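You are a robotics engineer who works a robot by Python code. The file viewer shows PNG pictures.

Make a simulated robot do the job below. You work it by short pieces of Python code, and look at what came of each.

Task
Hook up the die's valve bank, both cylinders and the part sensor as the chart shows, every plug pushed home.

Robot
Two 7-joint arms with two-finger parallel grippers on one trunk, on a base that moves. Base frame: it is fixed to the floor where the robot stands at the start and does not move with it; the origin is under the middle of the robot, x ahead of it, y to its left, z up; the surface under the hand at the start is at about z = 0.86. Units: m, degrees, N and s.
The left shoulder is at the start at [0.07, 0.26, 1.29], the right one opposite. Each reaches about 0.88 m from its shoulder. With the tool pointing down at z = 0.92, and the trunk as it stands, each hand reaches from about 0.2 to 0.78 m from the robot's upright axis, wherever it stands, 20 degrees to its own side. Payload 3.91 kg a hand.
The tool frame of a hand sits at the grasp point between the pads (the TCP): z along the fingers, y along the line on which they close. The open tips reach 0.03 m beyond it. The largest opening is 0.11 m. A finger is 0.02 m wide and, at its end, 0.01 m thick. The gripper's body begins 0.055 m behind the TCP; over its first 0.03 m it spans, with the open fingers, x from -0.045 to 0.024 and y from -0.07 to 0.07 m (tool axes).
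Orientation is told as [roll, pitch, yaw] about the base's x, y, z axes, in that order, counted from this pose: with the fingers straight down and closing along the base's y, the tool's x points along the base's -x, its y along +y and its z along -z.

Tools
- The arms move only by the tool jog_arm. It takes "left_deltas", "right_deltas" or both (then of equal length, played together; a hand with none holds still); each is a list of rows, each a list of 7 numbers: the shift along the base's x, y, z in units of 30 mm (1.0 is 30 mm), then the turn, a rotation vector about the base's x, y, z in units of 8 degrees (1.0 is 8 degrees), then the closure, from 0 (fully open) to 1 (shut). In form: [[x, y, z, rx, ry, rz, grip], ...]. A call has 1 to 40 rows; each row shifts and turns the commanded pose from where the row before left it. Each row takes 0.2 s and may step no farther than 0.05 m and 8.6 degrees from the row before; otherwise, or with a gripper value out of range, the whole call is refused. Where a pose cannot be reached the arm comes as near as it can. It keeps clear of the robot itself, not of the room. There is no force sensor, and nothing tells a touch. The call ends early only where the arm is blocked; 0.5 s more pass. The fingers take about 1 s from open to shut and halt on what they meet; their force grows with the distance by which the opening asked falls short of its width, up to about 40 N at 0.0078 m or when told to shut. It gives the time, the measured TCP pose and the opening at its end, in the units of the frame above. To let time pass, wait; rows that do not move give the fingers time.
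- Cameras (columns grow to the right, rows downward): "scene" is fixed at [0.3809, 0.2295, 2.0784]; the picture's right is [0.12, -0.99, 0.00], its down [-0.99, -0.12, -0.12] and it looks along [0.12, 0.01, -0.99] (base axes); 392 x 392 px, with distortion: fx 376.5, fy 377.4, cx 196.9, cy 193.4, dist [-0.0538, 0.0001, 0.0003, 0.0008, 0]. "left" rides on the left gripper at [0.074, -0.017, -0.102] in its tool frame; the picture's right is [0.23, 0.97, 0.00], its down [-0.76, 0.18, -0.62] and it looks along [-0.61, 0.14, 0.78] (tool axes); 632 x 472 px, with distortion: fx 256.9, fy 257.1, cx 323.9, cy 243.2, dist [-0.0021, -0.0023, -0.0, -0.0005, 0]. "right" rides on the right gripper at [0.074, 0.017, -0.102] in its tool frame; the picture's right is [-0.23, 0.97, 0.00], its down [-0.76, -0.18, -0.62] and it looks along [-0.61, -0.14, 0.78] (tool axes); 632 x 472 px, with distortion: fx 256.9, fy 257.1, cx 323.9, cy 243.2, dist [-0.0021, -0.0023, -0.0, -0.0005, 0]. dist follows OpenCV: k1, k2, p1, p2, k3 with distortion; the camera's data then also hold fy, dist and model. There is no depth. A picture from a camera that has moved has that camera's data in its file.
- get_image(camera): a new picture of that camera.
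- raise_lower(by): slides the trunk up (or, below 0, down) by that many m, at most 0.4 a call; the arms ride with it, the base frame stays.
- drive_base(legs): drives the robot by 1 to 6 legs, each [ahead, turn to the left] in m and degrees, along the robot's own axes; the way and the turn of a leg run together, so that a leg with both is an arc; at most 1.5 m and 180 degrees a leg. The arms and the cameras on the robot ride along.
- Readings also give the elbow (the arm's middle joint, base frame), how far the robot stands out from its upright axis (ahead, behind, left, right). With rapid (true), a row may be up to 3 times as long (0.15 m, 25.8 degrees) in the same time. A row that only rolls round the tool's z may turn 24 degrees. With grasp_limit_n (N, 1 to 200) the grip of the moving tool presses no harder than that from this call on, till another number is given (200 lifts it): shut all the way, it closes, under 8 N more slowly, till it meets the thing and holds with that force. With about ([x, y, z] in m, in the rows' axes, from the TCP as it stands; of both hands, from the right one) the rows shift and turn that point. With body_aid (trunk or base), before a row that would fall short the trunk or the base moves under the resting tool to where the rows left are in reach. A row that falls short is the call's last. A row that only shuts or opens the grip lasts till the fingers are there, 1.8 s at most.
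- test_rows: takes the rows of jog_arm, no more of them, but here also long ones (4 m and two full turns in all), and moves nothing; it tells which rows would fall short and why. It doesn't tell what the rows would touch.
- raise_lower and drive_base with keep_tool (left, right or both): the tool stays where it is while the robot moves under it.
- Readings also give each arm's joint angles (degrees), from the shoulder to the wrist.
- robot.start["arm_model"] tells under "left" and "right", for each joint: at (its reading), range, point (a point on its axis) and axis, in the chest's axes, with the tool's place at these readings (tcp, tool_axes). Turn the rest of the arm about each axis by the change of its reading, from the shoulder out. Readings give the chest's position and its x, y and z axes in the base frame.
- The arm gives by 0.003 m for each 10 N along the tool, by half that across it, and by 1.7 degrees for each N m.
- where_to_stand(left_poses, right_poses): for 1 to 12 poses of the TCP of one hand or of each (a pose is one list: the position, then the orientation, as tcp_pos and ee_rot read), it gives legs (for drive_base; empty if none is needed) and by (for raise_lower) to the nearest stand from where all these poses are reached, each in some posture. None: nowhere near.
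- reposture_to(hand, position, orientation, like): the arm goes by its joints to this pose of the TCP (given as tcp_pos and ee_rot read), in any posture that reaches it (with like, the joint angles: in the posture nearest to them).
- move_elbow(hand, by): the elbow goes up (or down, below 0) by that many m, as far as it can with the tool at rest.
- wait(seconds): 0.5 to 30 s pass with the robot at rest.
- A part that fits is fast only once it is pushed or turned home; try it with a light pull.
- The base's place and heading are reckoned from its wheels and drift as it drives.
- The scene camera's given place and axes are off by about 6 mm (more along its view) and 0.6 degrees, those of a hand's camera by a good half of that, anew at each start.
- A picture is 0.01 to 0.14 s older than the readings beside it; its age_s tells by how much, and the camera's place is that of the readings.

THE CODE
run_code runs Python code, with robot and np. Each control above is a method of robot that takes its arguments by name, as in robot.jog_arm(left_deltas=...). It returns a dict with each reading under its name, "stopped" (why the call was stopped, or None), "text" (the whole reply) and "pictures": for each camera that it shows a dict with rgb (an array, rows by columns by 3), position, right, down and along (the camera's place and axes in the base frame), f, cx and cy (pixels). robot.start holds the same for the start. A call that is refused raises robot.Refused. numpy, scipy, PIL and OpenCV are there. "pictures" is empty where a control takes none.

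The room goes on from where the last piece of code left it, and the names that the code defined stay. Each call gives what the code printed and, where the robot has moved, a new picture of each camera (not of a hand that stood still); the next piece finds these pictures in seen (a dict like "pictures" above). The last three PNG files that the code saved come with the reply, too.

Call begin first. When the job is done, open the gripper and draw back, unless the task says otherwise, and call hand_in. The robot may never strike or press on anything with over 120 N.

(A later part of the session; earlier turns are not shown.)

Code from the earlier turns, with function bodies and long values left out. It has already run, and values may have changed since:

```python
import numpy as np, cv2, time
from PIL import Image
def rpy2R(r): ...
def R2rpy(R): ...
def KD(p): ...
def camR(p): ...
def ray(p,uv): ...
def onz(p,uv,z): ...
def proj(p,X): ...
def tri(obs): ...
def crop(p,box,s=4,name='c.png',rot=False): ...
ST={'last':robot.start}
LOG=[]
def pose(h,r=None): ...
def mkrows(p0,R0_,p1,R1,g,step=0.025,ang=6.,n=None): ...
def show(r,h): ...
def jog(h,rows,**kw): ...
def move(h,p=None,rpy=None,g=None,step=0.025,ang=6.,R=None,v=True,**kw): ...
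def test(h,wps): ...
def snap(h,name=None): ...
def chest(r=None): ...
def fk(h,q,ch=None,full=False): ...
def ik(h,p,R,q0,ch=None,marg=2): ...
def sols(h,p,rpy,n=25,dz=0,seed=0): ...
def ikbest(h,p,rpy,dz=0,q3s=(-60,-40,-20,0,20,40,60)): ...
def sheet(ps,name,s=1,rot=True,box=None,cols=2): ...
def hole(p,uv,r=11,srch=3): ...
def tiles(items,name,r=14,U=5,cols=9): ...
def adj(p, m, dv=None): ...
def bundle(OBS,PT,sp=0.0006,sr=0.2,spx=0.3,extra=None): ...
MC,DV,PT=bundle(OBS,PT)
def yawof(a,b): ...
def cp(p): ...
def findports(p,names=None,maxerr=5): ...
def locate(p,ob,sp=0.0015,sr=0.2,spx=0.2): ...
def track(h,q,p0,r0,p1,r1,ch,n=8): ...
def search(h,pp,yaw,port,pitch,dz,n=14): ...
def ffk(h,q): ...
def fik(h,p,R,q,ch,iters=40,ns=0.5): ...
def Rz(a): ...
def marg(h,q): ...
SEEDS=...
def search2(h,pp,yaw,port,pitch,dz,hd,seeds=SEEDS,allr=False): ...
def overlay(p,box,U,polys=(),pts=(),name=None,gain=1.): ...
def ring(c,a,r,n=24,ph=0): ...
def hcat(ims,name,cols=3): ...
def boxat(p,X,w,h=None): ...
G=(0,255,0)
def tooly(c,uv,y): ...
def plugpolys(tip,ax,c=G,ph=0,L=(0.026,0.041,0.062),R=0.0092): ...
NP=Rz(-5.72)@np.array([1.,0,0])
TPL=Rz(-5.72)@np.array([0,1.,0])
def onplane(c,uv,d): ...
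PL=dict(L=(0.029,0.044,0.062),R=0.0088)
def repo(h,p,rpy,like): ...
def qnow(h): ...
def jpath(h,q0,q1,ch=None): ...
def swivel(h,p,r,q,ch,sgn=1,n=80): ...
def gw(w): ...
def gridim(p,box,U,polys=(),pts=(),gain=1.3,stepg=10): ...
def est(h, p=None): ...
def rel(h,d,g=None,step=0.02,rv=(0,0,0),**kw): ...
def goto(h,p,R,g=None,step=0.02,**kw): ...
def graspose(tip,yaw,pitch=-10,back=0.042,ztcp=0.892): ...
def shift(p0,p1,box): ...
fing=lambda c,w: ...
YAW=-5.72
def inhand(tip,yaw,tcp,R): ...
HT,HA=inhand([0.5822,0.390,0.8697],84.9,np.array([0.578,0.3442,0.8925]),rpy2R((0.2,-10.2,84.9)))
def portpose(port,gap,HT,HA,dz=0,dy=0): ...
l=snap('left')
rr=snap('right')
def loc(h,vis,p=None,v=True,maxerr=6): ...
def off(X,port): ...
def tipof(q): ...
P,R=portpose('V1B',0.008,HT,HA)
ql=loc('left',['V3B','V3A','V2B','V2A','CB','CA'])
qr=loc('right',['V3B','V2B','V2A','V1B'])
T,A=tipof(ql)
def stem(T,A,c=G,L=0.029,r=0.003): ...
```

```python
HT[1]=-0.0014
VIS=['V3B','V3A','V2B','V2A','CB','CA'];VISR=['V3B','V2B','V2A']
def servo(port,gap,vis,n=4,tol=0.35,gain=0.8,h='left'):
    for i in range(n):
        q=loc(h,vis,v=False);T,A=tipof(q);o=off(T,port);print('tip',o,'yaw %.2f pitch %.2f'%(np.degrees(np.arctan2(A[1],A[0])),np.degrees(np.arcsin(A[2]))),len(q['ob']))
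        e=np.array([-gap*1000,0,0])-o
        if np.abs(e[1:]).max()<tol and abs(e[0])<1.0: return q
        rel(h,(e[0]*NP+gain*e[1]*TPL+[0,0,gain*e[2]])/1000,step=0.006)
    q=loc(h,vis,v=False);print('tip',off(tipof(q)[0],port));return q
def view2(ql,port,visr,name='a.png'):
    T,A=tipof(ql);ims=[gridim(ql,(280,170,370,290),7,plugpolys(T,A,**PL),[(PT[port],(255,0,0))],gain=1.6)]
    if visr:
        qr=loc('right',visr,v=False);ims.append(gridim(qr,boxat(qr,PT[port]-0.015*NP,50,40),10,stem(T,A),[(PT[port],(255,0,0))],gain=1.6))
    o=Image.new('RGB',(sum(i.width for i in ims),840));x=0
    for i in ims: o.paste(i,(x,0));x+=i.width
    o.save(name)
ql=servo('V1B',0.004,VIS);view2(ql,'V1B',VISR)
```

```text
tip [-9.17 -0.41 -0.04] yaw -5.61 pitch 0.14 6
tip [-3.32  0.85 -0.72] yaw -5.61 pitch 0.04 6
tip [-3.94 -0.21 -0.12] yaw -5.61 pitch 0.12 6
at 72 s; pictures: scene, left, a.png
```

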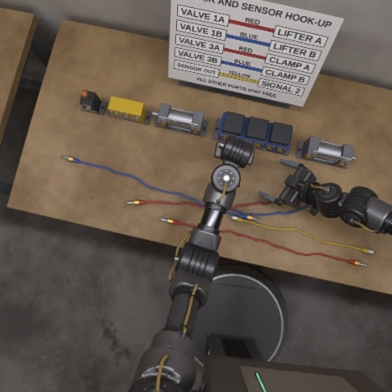

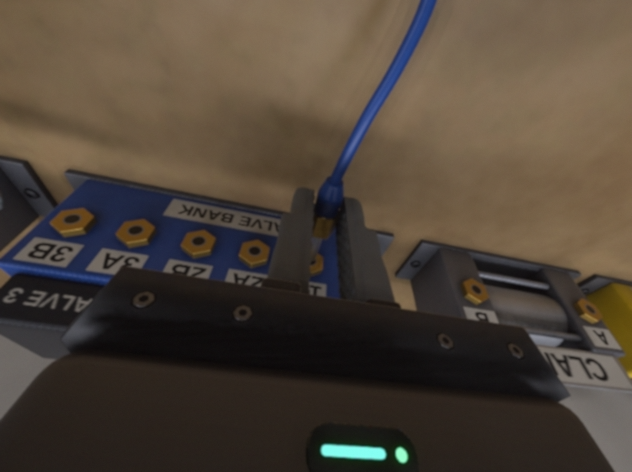

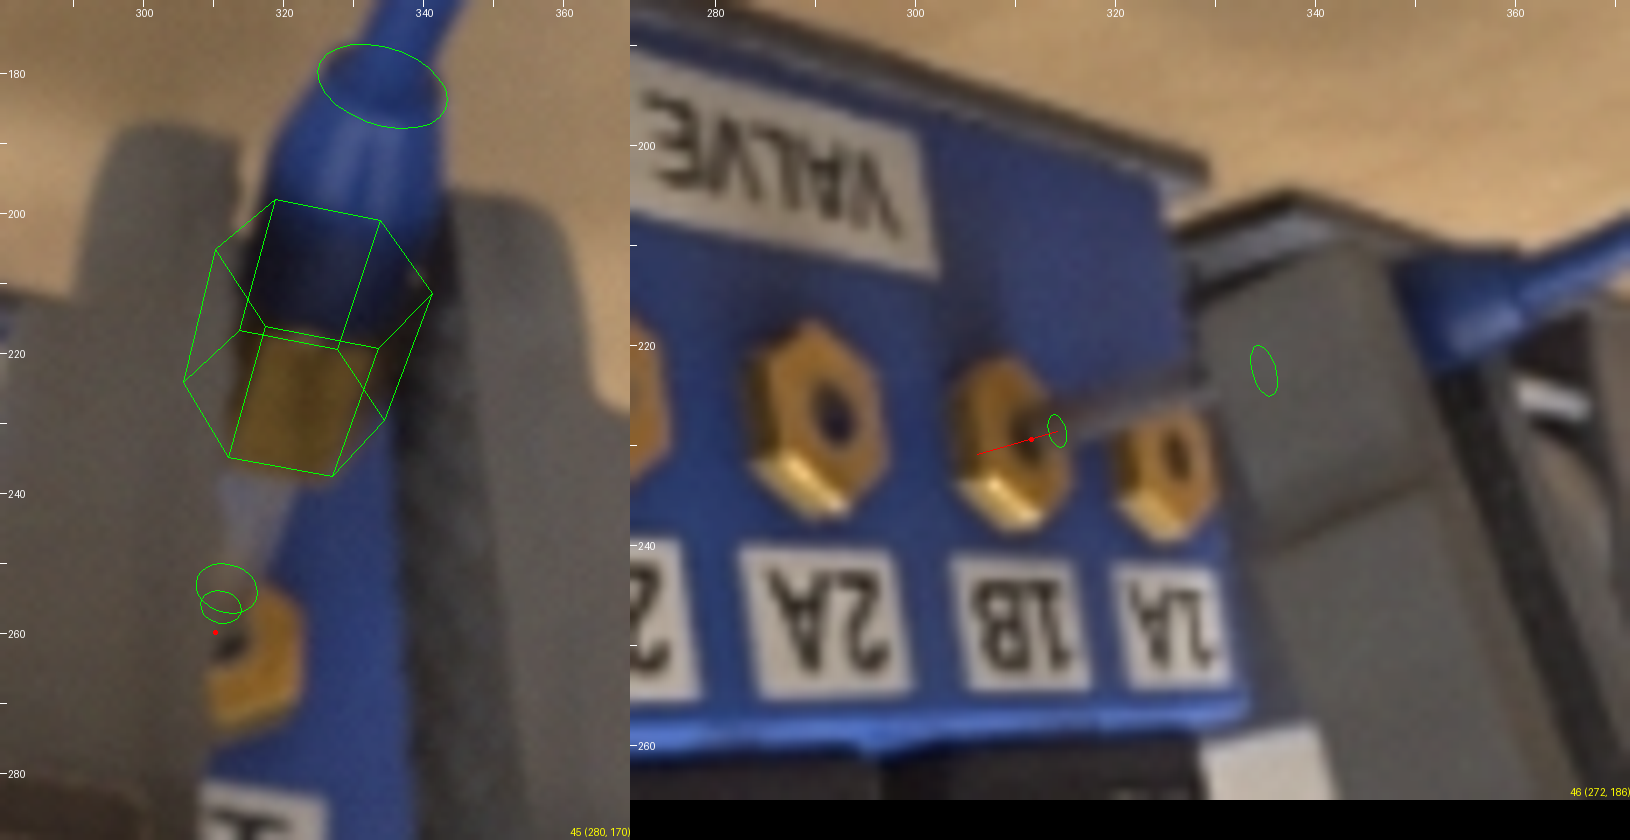

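```python
PBOX=(316,178,342,238)
def push(port,vis,steps,ref,h='left',lagmax=3.0,corr=0.5):
    q=loc(h,vis,v=False);o0=off(tipof(q)[0],port);o=o0;cmd=0
    for s in steps:
        r=rel(h,s/1000*NP-corr*(np.clip(o[1],-1,1)*TPL+[0,0,np.clip(o[2],-1,1)])/1000);cmd+=s
        q=loc(h,vis,v=False,maxerr=7);T,A=tipof(q);o=off(T,port);lag=cmd-(o[0]-o0[0])
        print('cmd %.1f'%cmd,'tip',o,'lag %.1f'%lag,'yaw %.2f pitch %.2f'%(np.degrees(np.arctan2(A[1],A[0])),np.degrees(np.arcsin(A[2]))),'slip',shift(ref,q,PBOX),len(q['ob']),r[h+'_gripper_width'],r['stopped'] or '')
        if lag>lagmax or r['stopped']: break
    return q
ref=ql
ql=push('V1B',VIS,[2.5]*6,ref);view2(ql,'V1B',VISR)
```

```text
cmd 2.5 tip [-1.06  0.19  0.09] lag -0.4 yaw -5.66 pitch 0.05 slip (array([-0.07, -0.01]), 0.996) 6 0.0155 
cmd 5.0 tip [ 1.36 -0.12  0.58] lag -0.3 yaw -5.72 pitch 0.20 slip (array([-0.06,  0.07]), 0.993) 6 0.0155 
cmd 7.5 tip [ 3.69 -0.05  0.61] lag -0.1 yaw -5.71 pitch 0.11 slip (array([-0.03,  0.1 ]), 0.99) 6 0.0155 
cmd 10.0 tip [ 5.58 -0.05  0.66] lag 0.5 yaw -5.70 pitch 0.11 slip (array([-0.01,  0.11]), 0.987) 6 0.0155 
cmd 12.5 tip [ 7.36 -0.21  0.67] lag 1.2 yaw -5.72 pitch 0.10 slip (array([-0.01,  0.1 ]), 0.982) 6 0.0155 
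cmd 15.0 tip [ 8.43 -0.2   0.68] lag 2.6 yaw -5.71 pitch 0.10 slip (array([-0.  ,  0.08]), 0.974) 6 0.0155
at 76 s; pictures: scene, left, a.png
```

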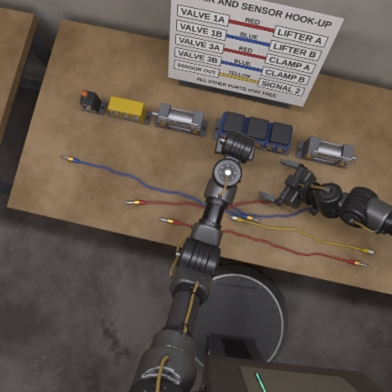

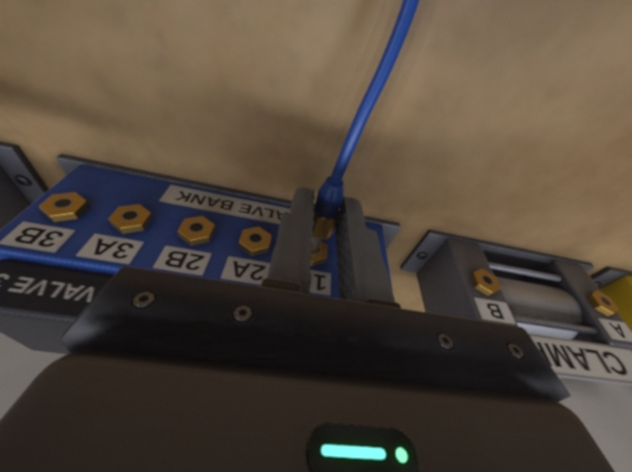

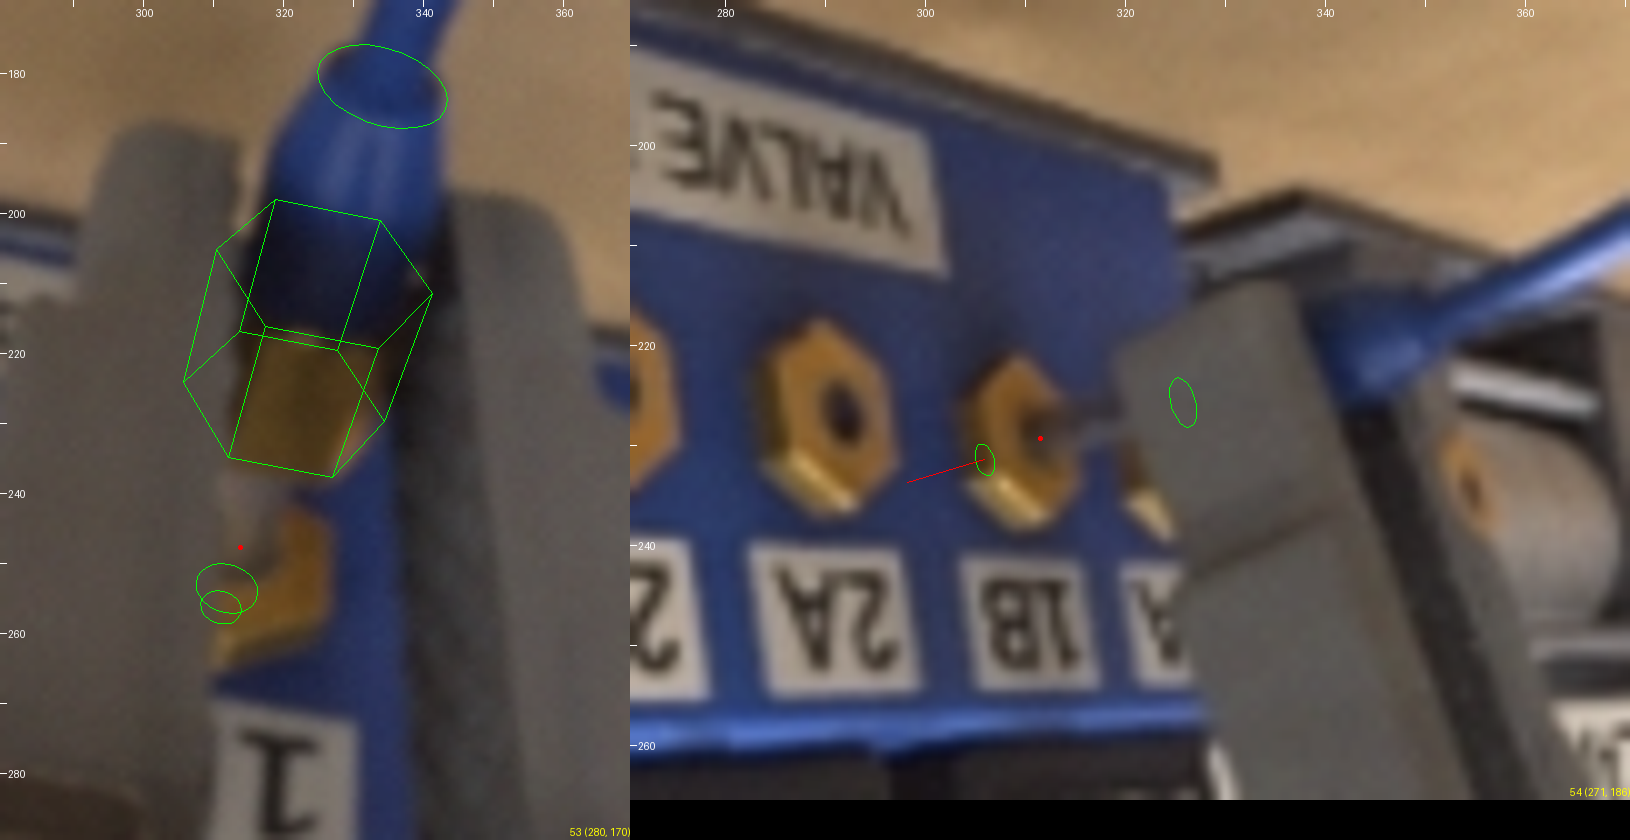

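```python
rel('left',(0,0,0.0011))
ql=push('V1B',VIS,[0,1.5,1.5,1.5,1.5,2,2],ref,corr=0,lagmax=2.5);view2(ql,'V1B',VISR)
```

```text
cmd 0.0 tip [ 8.69 -0.22  0.68] lag 0.0 yaw -5.66 pitch 0.07 slip (array([0.02, 0.05]), 0.975) 6 0.0155 
cmd 1.5 tip [ 9.85 -0.25  0.72] lag 0.4 yaw -5.57 pitch 0.07 slip (array([0.05, 0.12]), 0.969) 6 0.0155 
cmd 3.0 tip [12.15 -0.29  0.69] lag -0.4 yaw -5.53 pitch 0.01 slip (array([0.03, 0.06]), 0.961) 6 0.0155 
cmd 4.5 tip [14.11 -0.26  0.73] lag -0.9 yaw -5.65 pitch 0.02 slip (array([ 0.  , -0.03]), 0.952) 6 0.0155 
cmd 6.0 tip [14.38 -0.25  0.75] lag 0.3 yaw -5.69 pitch -0.01 slip (array([-0.02, -0.06]), 0.951) 6 0.0155 
cmd 8.0 tip [15.9  -0.27  0.74] lag 0.8 yaw -5.72 pitch -0.09 slip (array([ 0.  , -0.02]), 0.95) 6 0.0155 
cmd 10.0 tip [16.42 -0.23  0.75] lag 2.3 yaw -5.77 pitch -0.39 slip (array([-0.03, -0.03]), 0.951) 6 0.0155
at 79 s; pictures: scene, left, a.png
```

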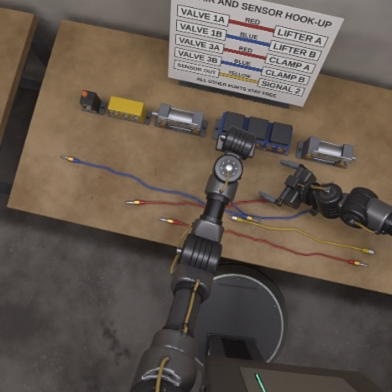

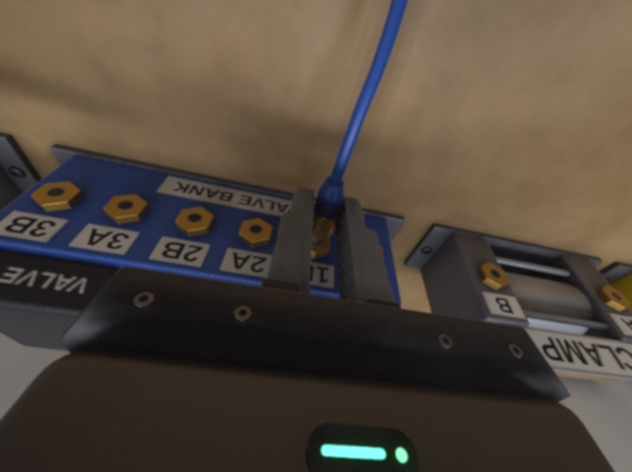

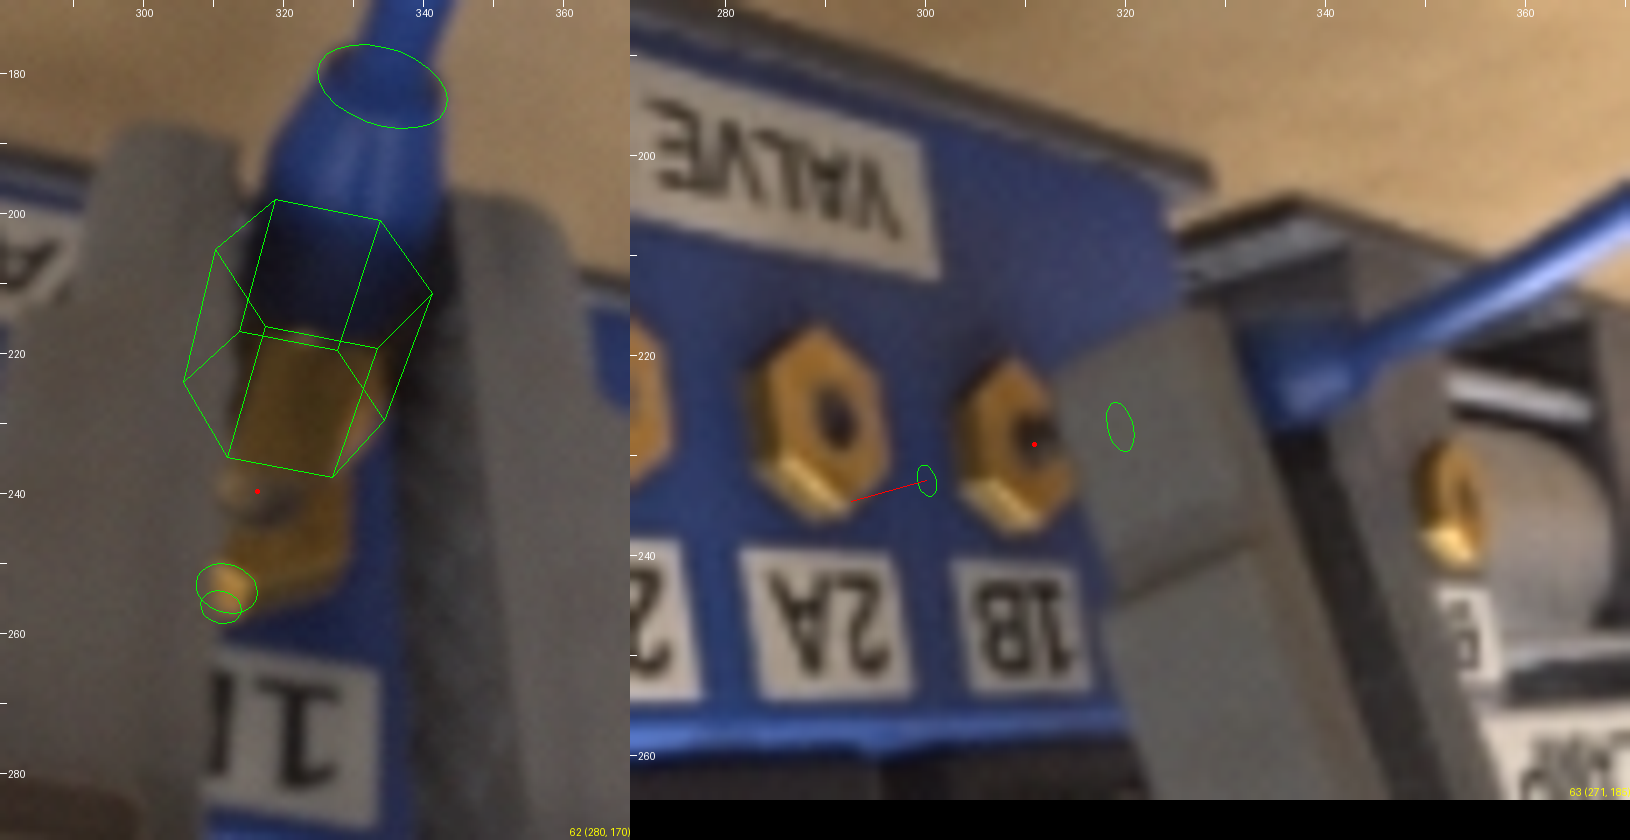

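```python
def rep(port,vis,ref,lab='',h='left'):
    q=loc(h,vis,v=False,maxerr=7);T,A=tipof(q);o=off(T,port)
    print(lab,'tip',o,'yaw %.2f pitch %.2f'%(np.degrees(np.arctan2(A[1],A[0])),np.degrees(np.arcsin(A[2]))),'slip',shift(ref,q,PBOX),len(q['ob']),ST['last'][h+'_gripper_width'],ST['last']['stopped'] or '');return q
for d in [(0,0,1),(0,0,1),(0,0,-1),(0,1,0),(0,-2,0),(0,1,0)]:
    rel('left',(d[0]*NP+d[1]*TPL+[0,0,d[2]])/1000);ql=rep('V1B',VIS,ref,str(d))
```

```text
(0, 0, 1) tip [16.59 -0.23  0.7 ] yaw -5.72 pitch -0.47 slip (array([-0.01,  0.  ]), 0.952) 6 0.0155 
(0, 0, 1) tip [16.74 -0.23  0.73] yaw -5.77 pitch -0.66 slip (array([-0.02, -0.02]), 0.953) 6 0.0155 
(0, 0, -1) tip [16.76 -0.19  0.69] yaw -5.78 pitch -0.49 slip (array([-0.02, -0.05]), 0.951) 5 0.0155 
(0, 1, 0) tip [16.81 -0.22  0.69] yaw -5.74 pitch -0.42 slip (array([-0.03, -0.03]), 0.954) 6 0.0155 
(0, -2, 0) tip [16.79 -0.23  0.69] yaw -5.72 pitch -0.42 slip (array([-0.02, -0.03]), 0.953) 6 0.0155 
(0, 1, 0) tip [16.78 -0.2   0.6 ] yaw -5.65 pitch -0.41 slip (array([ 0.01, -0.03]), 0.953) 5 0.0155
at 82 s; pictures: scene
```

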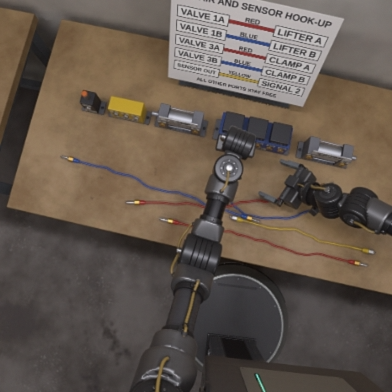

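```python
ql=push('V1B',VIS,[1,1,1,1,1,1,1,1],ref,corr=0,lagmax=3.5);view2(ql,'V1B',VISR)
```

```text
cmd 1.0 tip [16.82 -0.19  0.58] lag 1.0 yaw -5.70 pitch -0.42 slip (array([-0.01, -0.04]), 0.952) 5 0.0155 
cmd 2.0 tip [18.86 -0.18  0.62] lag -0.1 yaw -5.64 pitch -0.24 slip (array([-0.07, -0.07]), 0.955) 5 0.0155 
cmd 3.0 tip [18.96 -0.18  0.63] lag 0.8 yaw -5.67 pitch -0.24 slip (array([-0.08, -0.11]), 0.954) 5 0.0155 
cmd 4.0 tip [19.89 -0.18  0.62] lag 0.9 yaw -5.78 pitch -0.37 slip (array([-0.12, -0.13]), 0.954) 5 0.0155 
cmd 5.0 tip [21.66 -0.19  0.52] lag 0.1 yaw -5.79 pitch -0.45 slip (array([-0.14, -0.17]), 0.946) 5 0.0155 
cmd 6.0 tip [23.32 -0.16  0.61] lag -0.5 yaw -5.77 pitch -0.40 slip (array([-0.19, -0.18]), 0.936) 5 0.0155 
cmd 7.0 tip [24.53 -0.2   0.52] lag -0.8 yaw -5.75 pitch -0.48 slip (array([-0.09, -0.25]), 0.92) 5 0.0155 
cmd 8.0 tip [24.77 -0.2   0.54] lag 0.0 yaw -5.73 pitch -0.46 slip (array([-0.14, -0.3 ]), 0.923) 5 0.0155
at 86 s; pictures: scene, left, a.png
```

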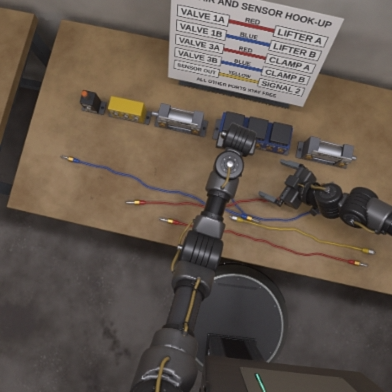

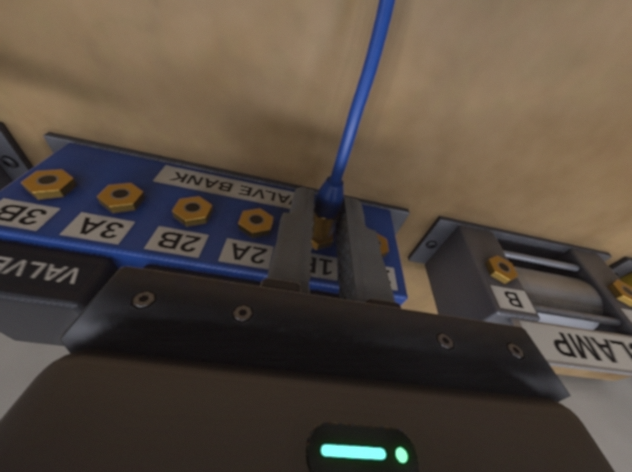

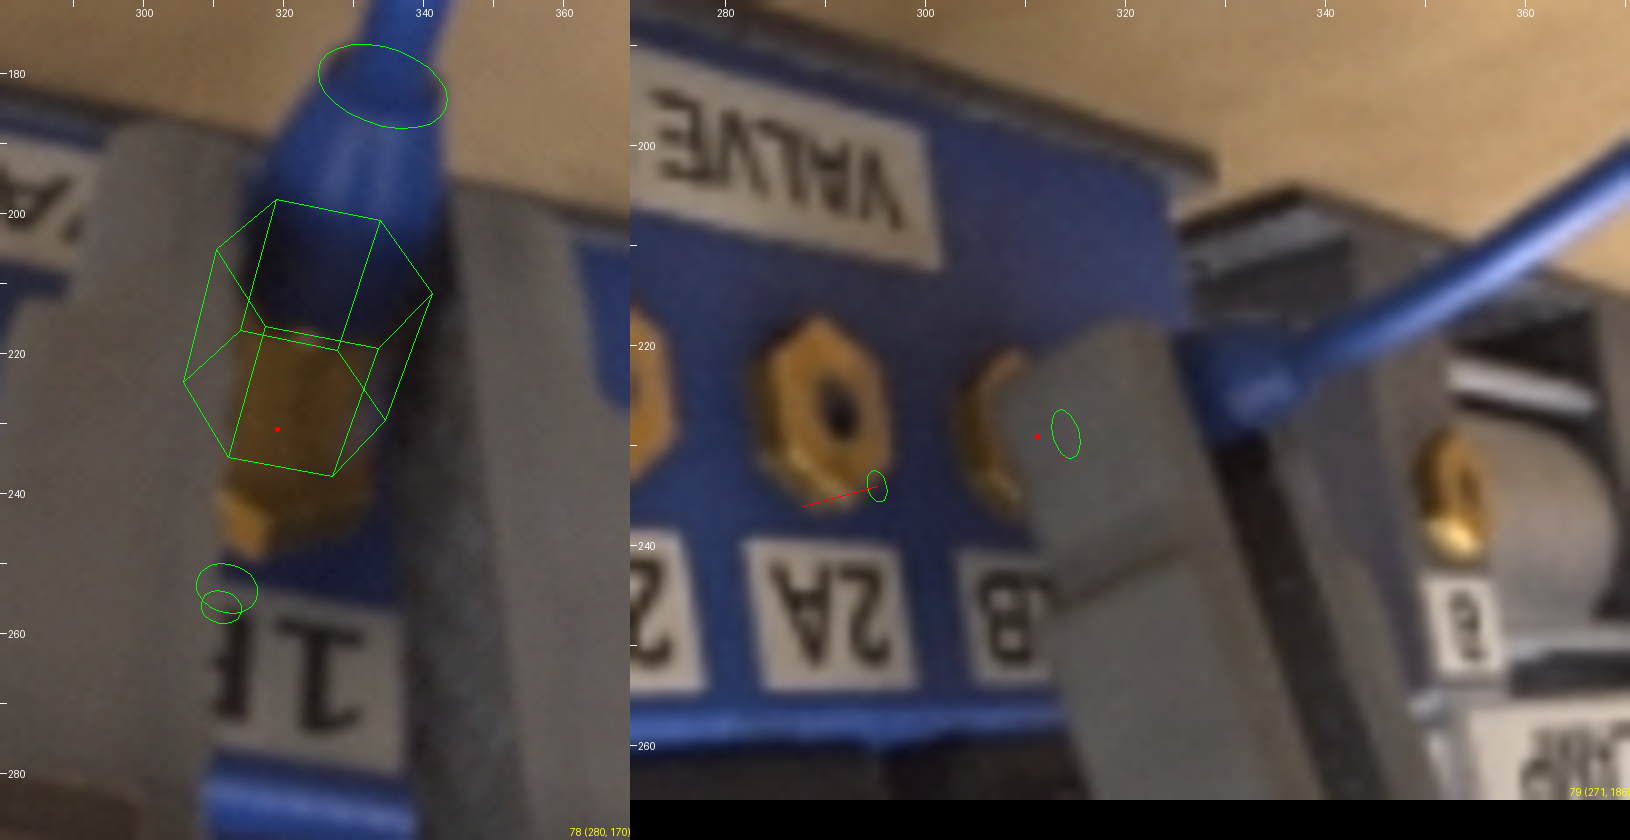

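```python
ql=push('V1B',VIS,[1.5,1.5,1.5,1,1,1,1,1,1,1],ref,corr=0,lagmax=3.5);view2(ql,'V1B',VISR)
```

```text
cmd 1.5 tip [25.57 -0.19  0.6 ] lag 0.7 yaw -5.66 pitch -0.51 slip (array([-0.07, -0.37]), 0.912) 5 0.0155 
cmd 3.0 tip [26.93 -0.26  0.54] lag 0.8 yaw -5.67 pitch -0.45 slip (array([-0.  , -0.37]), 0.889) 4 0.0155 
cmd 4.5 tip [26.85 -0.22  0.59] lag 2.4 yaw -5.65 pitch -0.45 slip (array([-0.04, -0.43]), 0.892) 4 0.0155 
cmd 5.5 tip [26.85 -0.21  0.54] lag 3.4 yaw -5.67 pitch -0.66 slip (array([-0.06, -0.44]), 0.89) 5 0.0155 
cmd 6.5 tip [26.86 -0.2   0.5 ] lag 4.4 yaw -5.67 pitch -0.76 slip (array([-0.06, -0.42]), 0.89) 5 0.0155
at 88 s; pictures: scene, a.png
```

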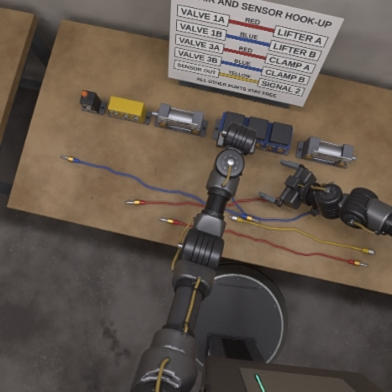

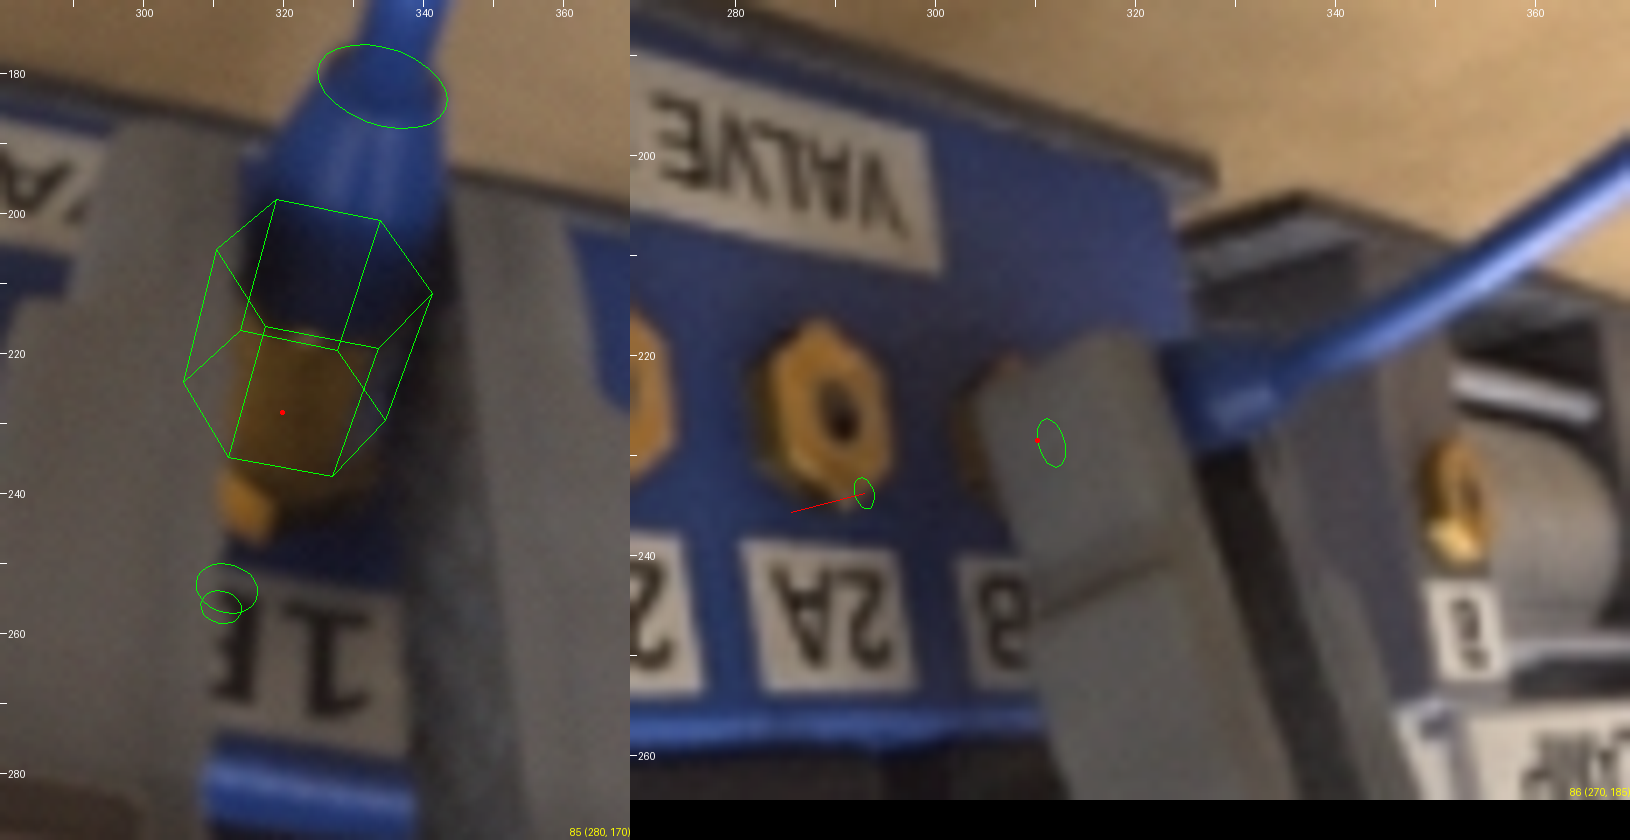

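```python
for d in [-4,-4.5,-1.5,-1.5,3]:
    rel('left',d/1000*NP);ql=rep('V1B',VIS,ref,str(d))
```

```text
-4 tip [26.85 -0.19  0.53] yaw -5.68 pitch -0.67 slip (array([-0.02, -0.45]), 0.892) 5 0.0155 
-4.5 tip [26.84 -0.19  0.62] yaw -5.65 pitch -0.22 slip (array([-0.01, -0.45]), 0.882) 5 0.0155 
-1.5 tip [26.85 -0.21  0.58] yaw -5.61 pitch -0.15 slip (array([ 0.14, -0.51]), 0.88) 5 0.0155 
-1.5 tip [27.01 -0.28  0.48] yaw -5.69 pitch 0.35 slip (array([-0.02, -0.5 ]), 0.876) 4 0.0155 
3 tip [26.93 -0.26  0.53] yaw -5.64 pitch 0.14 slip (array([ 0.16, -0.51]), 0.882) 4 0.0155
at 91 s; pictures: scene
```

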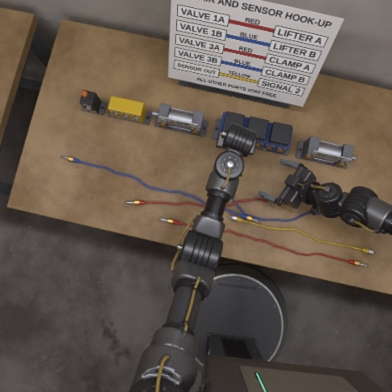

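```python
r=jog('left',[[0,0,0,0,0,0,gw(0.026)]]);show(r,'left');ql=rep('V1B',VIS,ref,'open')
r=rel('left',-0.004*NP+[0,0,0.012],step=0.006);r=rel('left',-0.012*NP+[0,0,0.04],step=0.015);show(r,'left')
move('right',(0.605,0.03,0.95),(0,-45,70))
qr=loc('right',VISR+['V1A']);ql=loc('left',VIS)
def seatview(q,port,depth=0.029,w=45,U=10,gain=1.6):
    T=PT[port]+depth*NP
    return gridim(q,boxat(q,PT[port]-0.015*NP,w,40),U,[(ring(T-s*NP,NP,r,6),G) for s,r in ((0.029,0.0088),(0.044,0.0088))]+[(ring(T-0.062*NP,NP,0.0048),G)],gain=gain)
hcat([seatview(qr,'V1B'),gridim(qr,boxat(qr,PT['V1B']-0.015*NP,45,40),10,gain=1.6)],'a.png')
```

```text
left t=91.4 pos [0.6803 0.1401 0.9349] rot [0.0, -10.4, -5.8] w 0.0262 q [42.0, -6.7, -9.8, 49.9, -3.8, -82.0, 9.9] 
open tip [25.97 -0.4   1.58] yaw -5.58 pitch 0.12 slip (array([ 0.4 , -0.77]), 0.84) 5 0.0262 
left t=93.5 pos [0.6667 0.1415 0.9856] rot [0.0, -10.3, -5.8] w 0.0262 q [39.7, -6.6, -9.1, 63.6, -4.4, -93.4, 9.9] 
right t=94.3 pos [0.6031 0.0287 0.9505] rot [0.0, -45.0, 70.1] w 0.11 q [68.9, 12.4, -107.9, 68.2, -18.3, 1.8, 72.3] 
right loc ['V3B', 'V2B', 'V2A'] dv mm [ 0.  -1.7 -1. ] deg [-0.15  0.04 -0.02] maxres 0.19
left loc ['V3B', 'V3A', 'V2B', 'V2A', 'CB'] dv mm [-1.7  2.5  0.5] deg [-0.31  0.06  0.09] maxres 1.14
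at 94 s; pictures: scene, right, left, a.png
```

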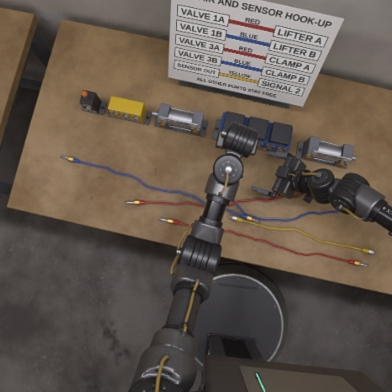

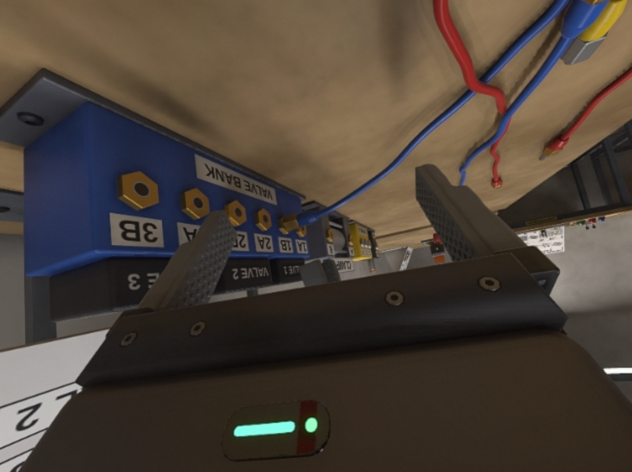

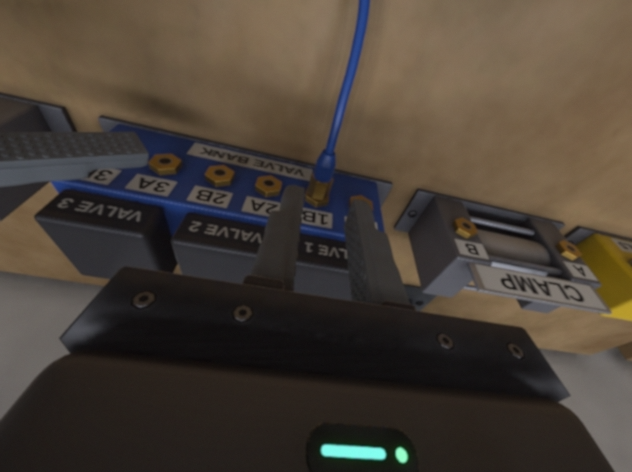

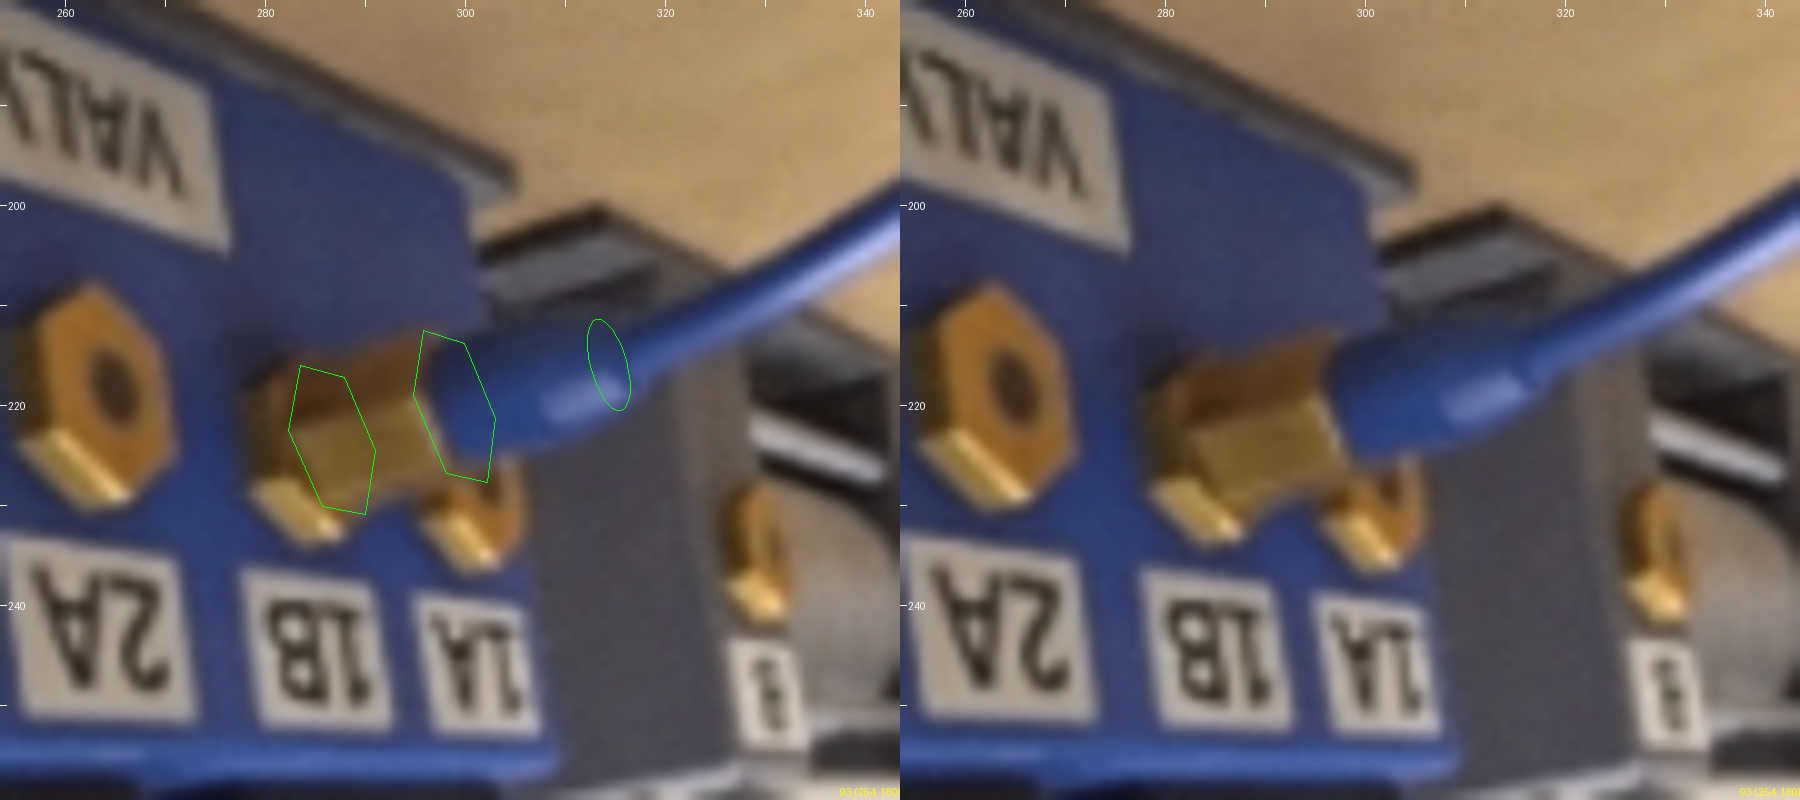

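```python
REF1=ref;HT1=HT.copy();HA1=HA.copy()
move('right',(0.56,0.0,1.02),(0,-40,65))
move('right',(0.45,-0.38,1.13),(0,-20,60))
move('left',(0.62,0.16,1.01),(0,-15,-5.7),g=gw(0.06))
move('left',(0.60,0.45,1.0),(0,-20,20))
c=cp(LOG[7]);print(onz(c,(536,187),0.8697),onz(c,(504,146),0.8697))
c=cp(LOG[1]);print(onz(c,(588,73),0.8697),onz(c,(500,35),0.8697))
test('left',[((0.585,0.65,0.95),(0,-10,70)),((0.585,0.65,0.89),(0,-10,70))])
```

```text
right t=95.8 pos [0.5587 0.0024 1.0201] rot [-0.3, -40.0, 65.2] w 0.11 q [76.7, 20.3, -105.6, 92.6, -28.9, -14.7, 86.1] 
right t=99.6 pos [ 0.452  -0.3802  1.1329] rot [0.4, -20.1, 59.7] w 0.11 q [102.4, 69.6, -111.1, 118.1, -60.0, 3.9, 78.3] 
left t=100.9 pos [0.62   0.1605 1.0103] rot [0.1, -15.3, -5.8] w 0.0602 q [29.5, -5.0, -8.0, 85.1, -7.5, -99.8, 10.8] 
left t=103.8 pos [0.5978 0.451  0.9995] rot [-0.3, -19.5, 20.1] w 0.0602 q [26.1, 8.7, 19.1, 86.4, -3.8, -94.4, 2.8] 
[0.5958 0.698  0.8697] [0.5838 0.636  0.8697]
[0.5948 0.698  0.8697] [0.5849 0.6334 0.8697]
left hand would fall short: row 4 (row 4: the arm is stretched; short by 0.016 m and 0.0 degrees; the last pose is in reach with the trunk moved by -0.15 m; with body_aid the robot looks for a place from which the rows are in reach)
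at 104 s; pictures: scene, right, left
```

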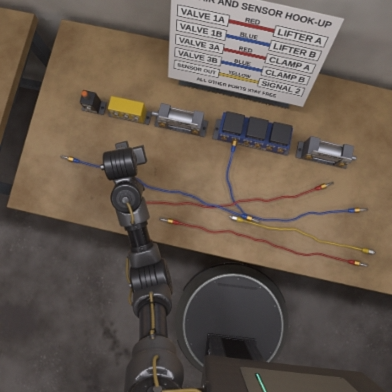

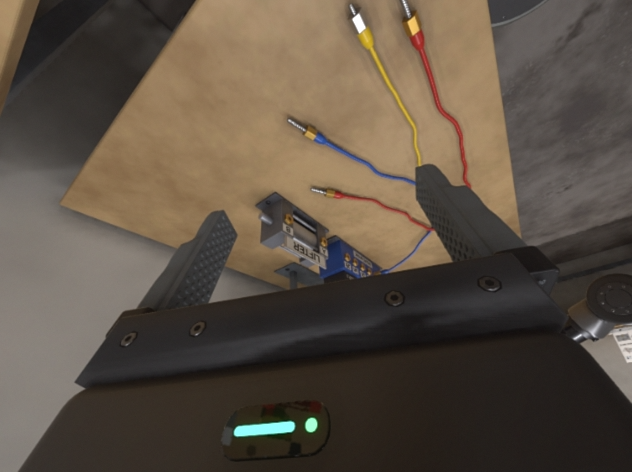

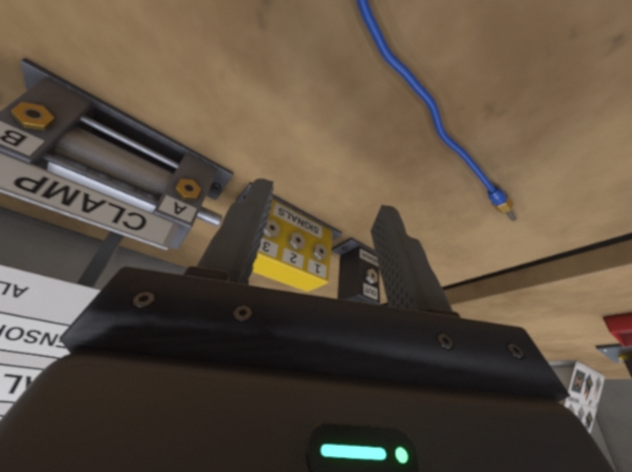

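```python
def scene(name='s.png',box=(40,80,392,290),U=4):
    p=snap('scene');Image.fromarray(p['rgb']).crop(box).resize(((box[2]-box[0])*U,(box[3]-box[1])*U),Image.BICUBIC).save(name);return p
def trunk(by,**kw):
    r=robot.raise_lower(by=by,**kw);ST['last']=r;show(r,'left');print('chest',r['chest position']);return r
trunk(-0.07,keep_tool='both')
test('left',[((0.587,0.65,0.95),(0,-10,80)),((0.587,0.65,0.89),(0,-10,80)),((0.587,0.65,0.95),(0,-10,80)),((0.62,0.45,0.95),(0,-10,20)),((0.65,0.27,0.933),(0,-10,-5.7)),((0.705,0.268,0.933),(0,-10,-5.7))])
sc=scene()
```

```text
left t=105.2 pos [0.5976 0.4514 0.9996] rot [-0.2, -19.6, 20.1] w 0.0602 q [28.5, 9.1, 19.3, 90.8, -4.7, -101.0, 3.0] 
chest [-0.0007, -0.0002, 1.3607]
every row is in reach
at 105 s; pictures: scene, s.png
```

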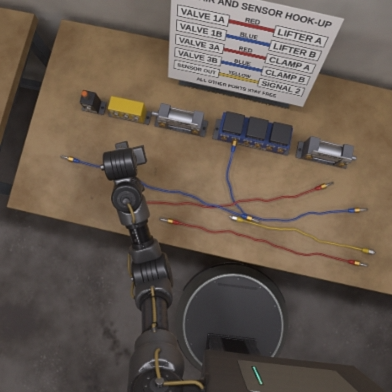

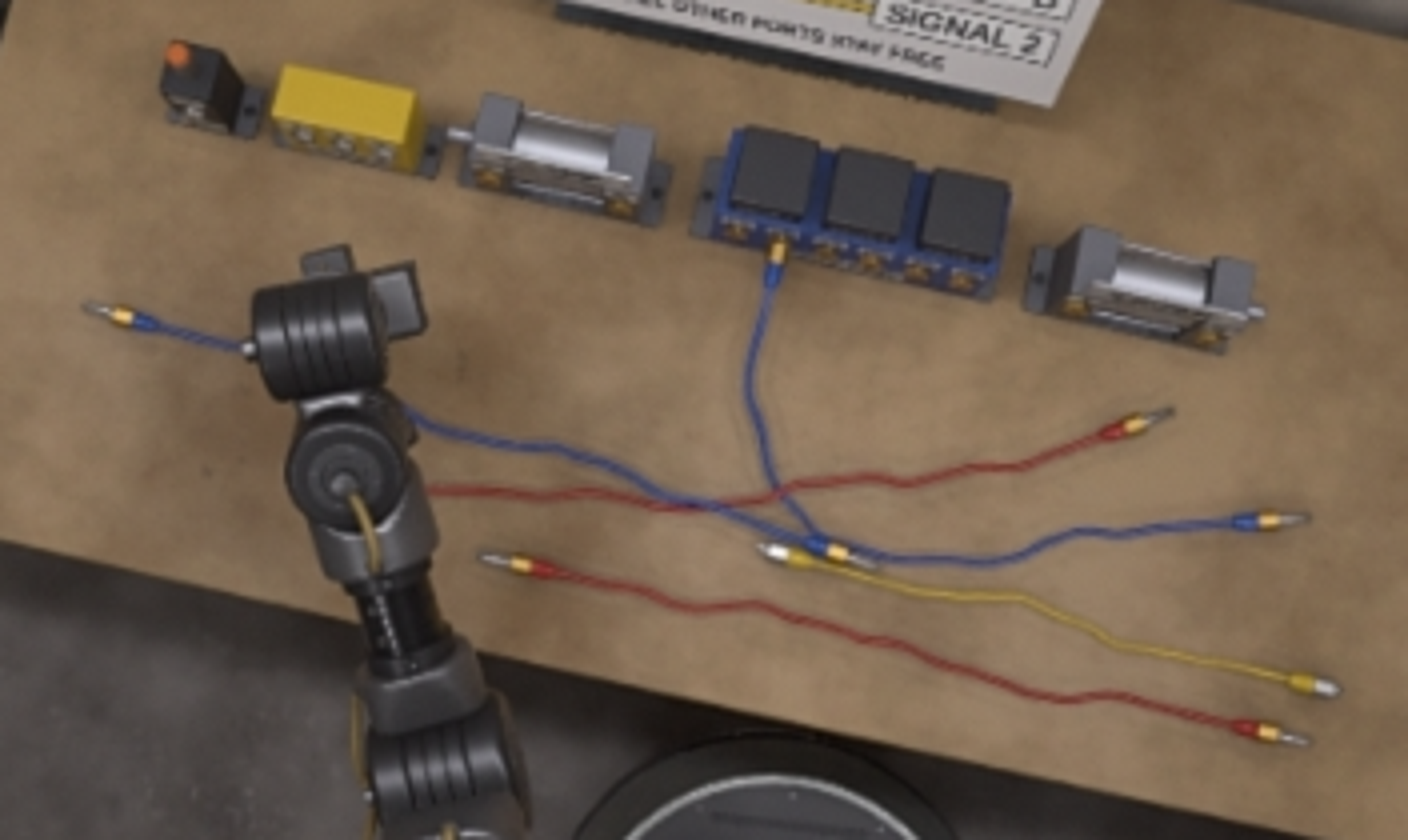

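```python
def spx(u,box=(40,80),U=4,z=0.869): return onz(sc,((u[0]+.5)/U-.5+box[0],(u[1]+.5)/U-.5+box[1]),z)
def splug(t,r):
    a,b=spx(t),spx(r);return a.round(3),round(np.degrees(np.arctan2(a[1]-b[1],a[0]-b[0])),1)
for n,t,r in [('R1r',(1173,410),(1100,436)),('B2r',(1308,518),(1233,522)),('B1r',(878,567),(808,540)),('R2r',(1310,742),(1233,724)),('Yr',(1340,690),(1286,682)),('Yl',(757,546),(815,562)),('R2l',(478,556),(554,574)),('B1l',(83,305),(157,324))]: print(n,splug(t,r))
J2=[('R1r',(0.585,-0.16),-77,'V3A'),('B2r',(0.50,-0.265),-93,'LB'),('B1r',(0.467,0.075),-118,'V3B'),('R2r',(0.33,-0.245),-110,'LA')]
for n,pp,yaw,port in J2:
    for h,hds in (('left',(-20,-30,-40)),('right',(0,))):
        for fam,sds in (('out',SEEDS[:3]),('down',SEEDS[3:5])):
            o=[]
            for hd in hds:
                b=[]
                for dz in (-0.05,0.05,0.12): b+=search2(h,pp,yaw,port,-10,dz,hd,sds)
                if b: o.append(max(b)[:3])
            print(n,h,fam,o)
```

```text
R1r (array([ 0.613, -0.19 ,  0.869]), np.float64(-63.8))
B2r (array([ 0.538, -0.307,  0.869]), np.float64(-80.3))
B1r (array([0.458, 0.038, 0.869]), np.float64(-104.3))
R2r (array([ 0.359, -0.322,  0.869]), np.float64(-96.5))
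Yr (array([ 0.403, -0.343,  0.869]), np.float64(-91.8))
Yl (array([0.463, 0.136, 0.869]), np.float64(81.4))
R2l (array([0.428, 0.357, 0.869]), np.float64(83.6))
B1l (array([0.593, 0.709, 0.869]), np.float64(82.4))
R1r left out [(20, 0.12, -20), (21, 0.12, -30), (19, 0.12, -40)]
R1r left down [(17, 0.12, -20), (18, 0.12, -30), (15, 0.12, -40)]
R1r right out [(1, 0.05, 0)]
R1r right down [(5, 0.05, 0)]
B2r left out [(7, -0.05, -20), (20, 0.12, -30), (15, 0.12, -40)]
B2r left down [(6, 0.12, -20), (15, 0.12, -30), (18, 0.12, -40)]
B2r right out [(1, 0.12, 0)]
B2r right down [(12, 0.12, 0)]
B1r left out [(22, 0.12, -20), (20, 0.12, -30), (18, 0.12, -40)]
B1r left down [(8, 0.12, -20), (7, 0.12, -30), (7, 0.12, -40)]
B1r right out []
B1r right down [(3, 0.05, 0)]
R2r left out [(13, 0.12, -20), (18, 0.12, -30), (12, 0.12, -40)]
R2r left down [(4, 0.12, -20), (10, 0.12, -30), (15, 0.12, -40)]
R2r right out []
R2r right down [(5, 0.12, 0)]
at 105 s; pictures: none, as the robot has not moved
```

```python
trunk(0.06)
move('left',(0.56,0.25,1.12),(0,-45,-10))
move('left',(0.50,0.10,1.15),(0,-50,-85))
print(ST['last']['text'])
```

```text
left t=106.5 pos [0.5979 0.4512 1.059 ] rot [-0.2, -19.6, 20.1] w 0.0602 q [28.5, 9.0, 19.4, 91.0, -5.1, -101.2, 3.3] 
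chest [0.0002, 0.0, 1.4206]
left t=109.1 pos [0.568  0.2807 1.1106] rot [-1.0, -41.2, -4.4] w 0.0602 q [17.0, -9.9, 13.3, 118.3, 4.8, -93.8, -24.3] 
left t=111.5 pos [0.5357 0.2046 1.1299] rot [-3.0, -45.1, -37.4] w 0.0602 q [20.9, -10.0, 3.8, 119.6, 52.0, -115.0, -85.1] 
time: 111.5
left_tcp_pos: [0.5357, 0.2046, 1.1299]
left_ee_rot: [-3.0, -45.1, -37.4]
left_gripper_width: 0.0602
left_joint angles: [20.9, -10.0, 3.8, 119.6, 52.0, -115.0, -85.1]
left_elbow: [0.2363, 0.1971, 1.0853]
left hand out of reach, approached as far as the arm can: row 7 (row 7: the arm would meet the robot's body; short by 0.015 m and 6.0 degrees)
right_tcp_pos: [0.4524, -0.3807, 1.1936]
right_ee_rot: [0.4, -20.0, 59.8]
right_gripper_width: 0.11
right_joint angles: [108.5, 69.9, -109.0, 119.6, -65.7, 8.4, 81.4]
right_elbow: [0.2208, -0.606, 1.4621]
left joints allow a turn about the tool's z of: [10.0, -20.0]
trunk travel left (down, up): [-0.93, 0.01]
robot x, y, heading: [-0.0011, -0.0019, 0.2]
stands out: [0.583, 0.284, 0.358, 0.68]
chest position: [0.0001, 0.0, 1.4207]
chest axes: [[1.0, 0.0, -0.0001], [0.0, 1.0, 0.0001], [0.0001, -0.0001, 1.0]]
at 112 s; pictures: scene, right, left
```

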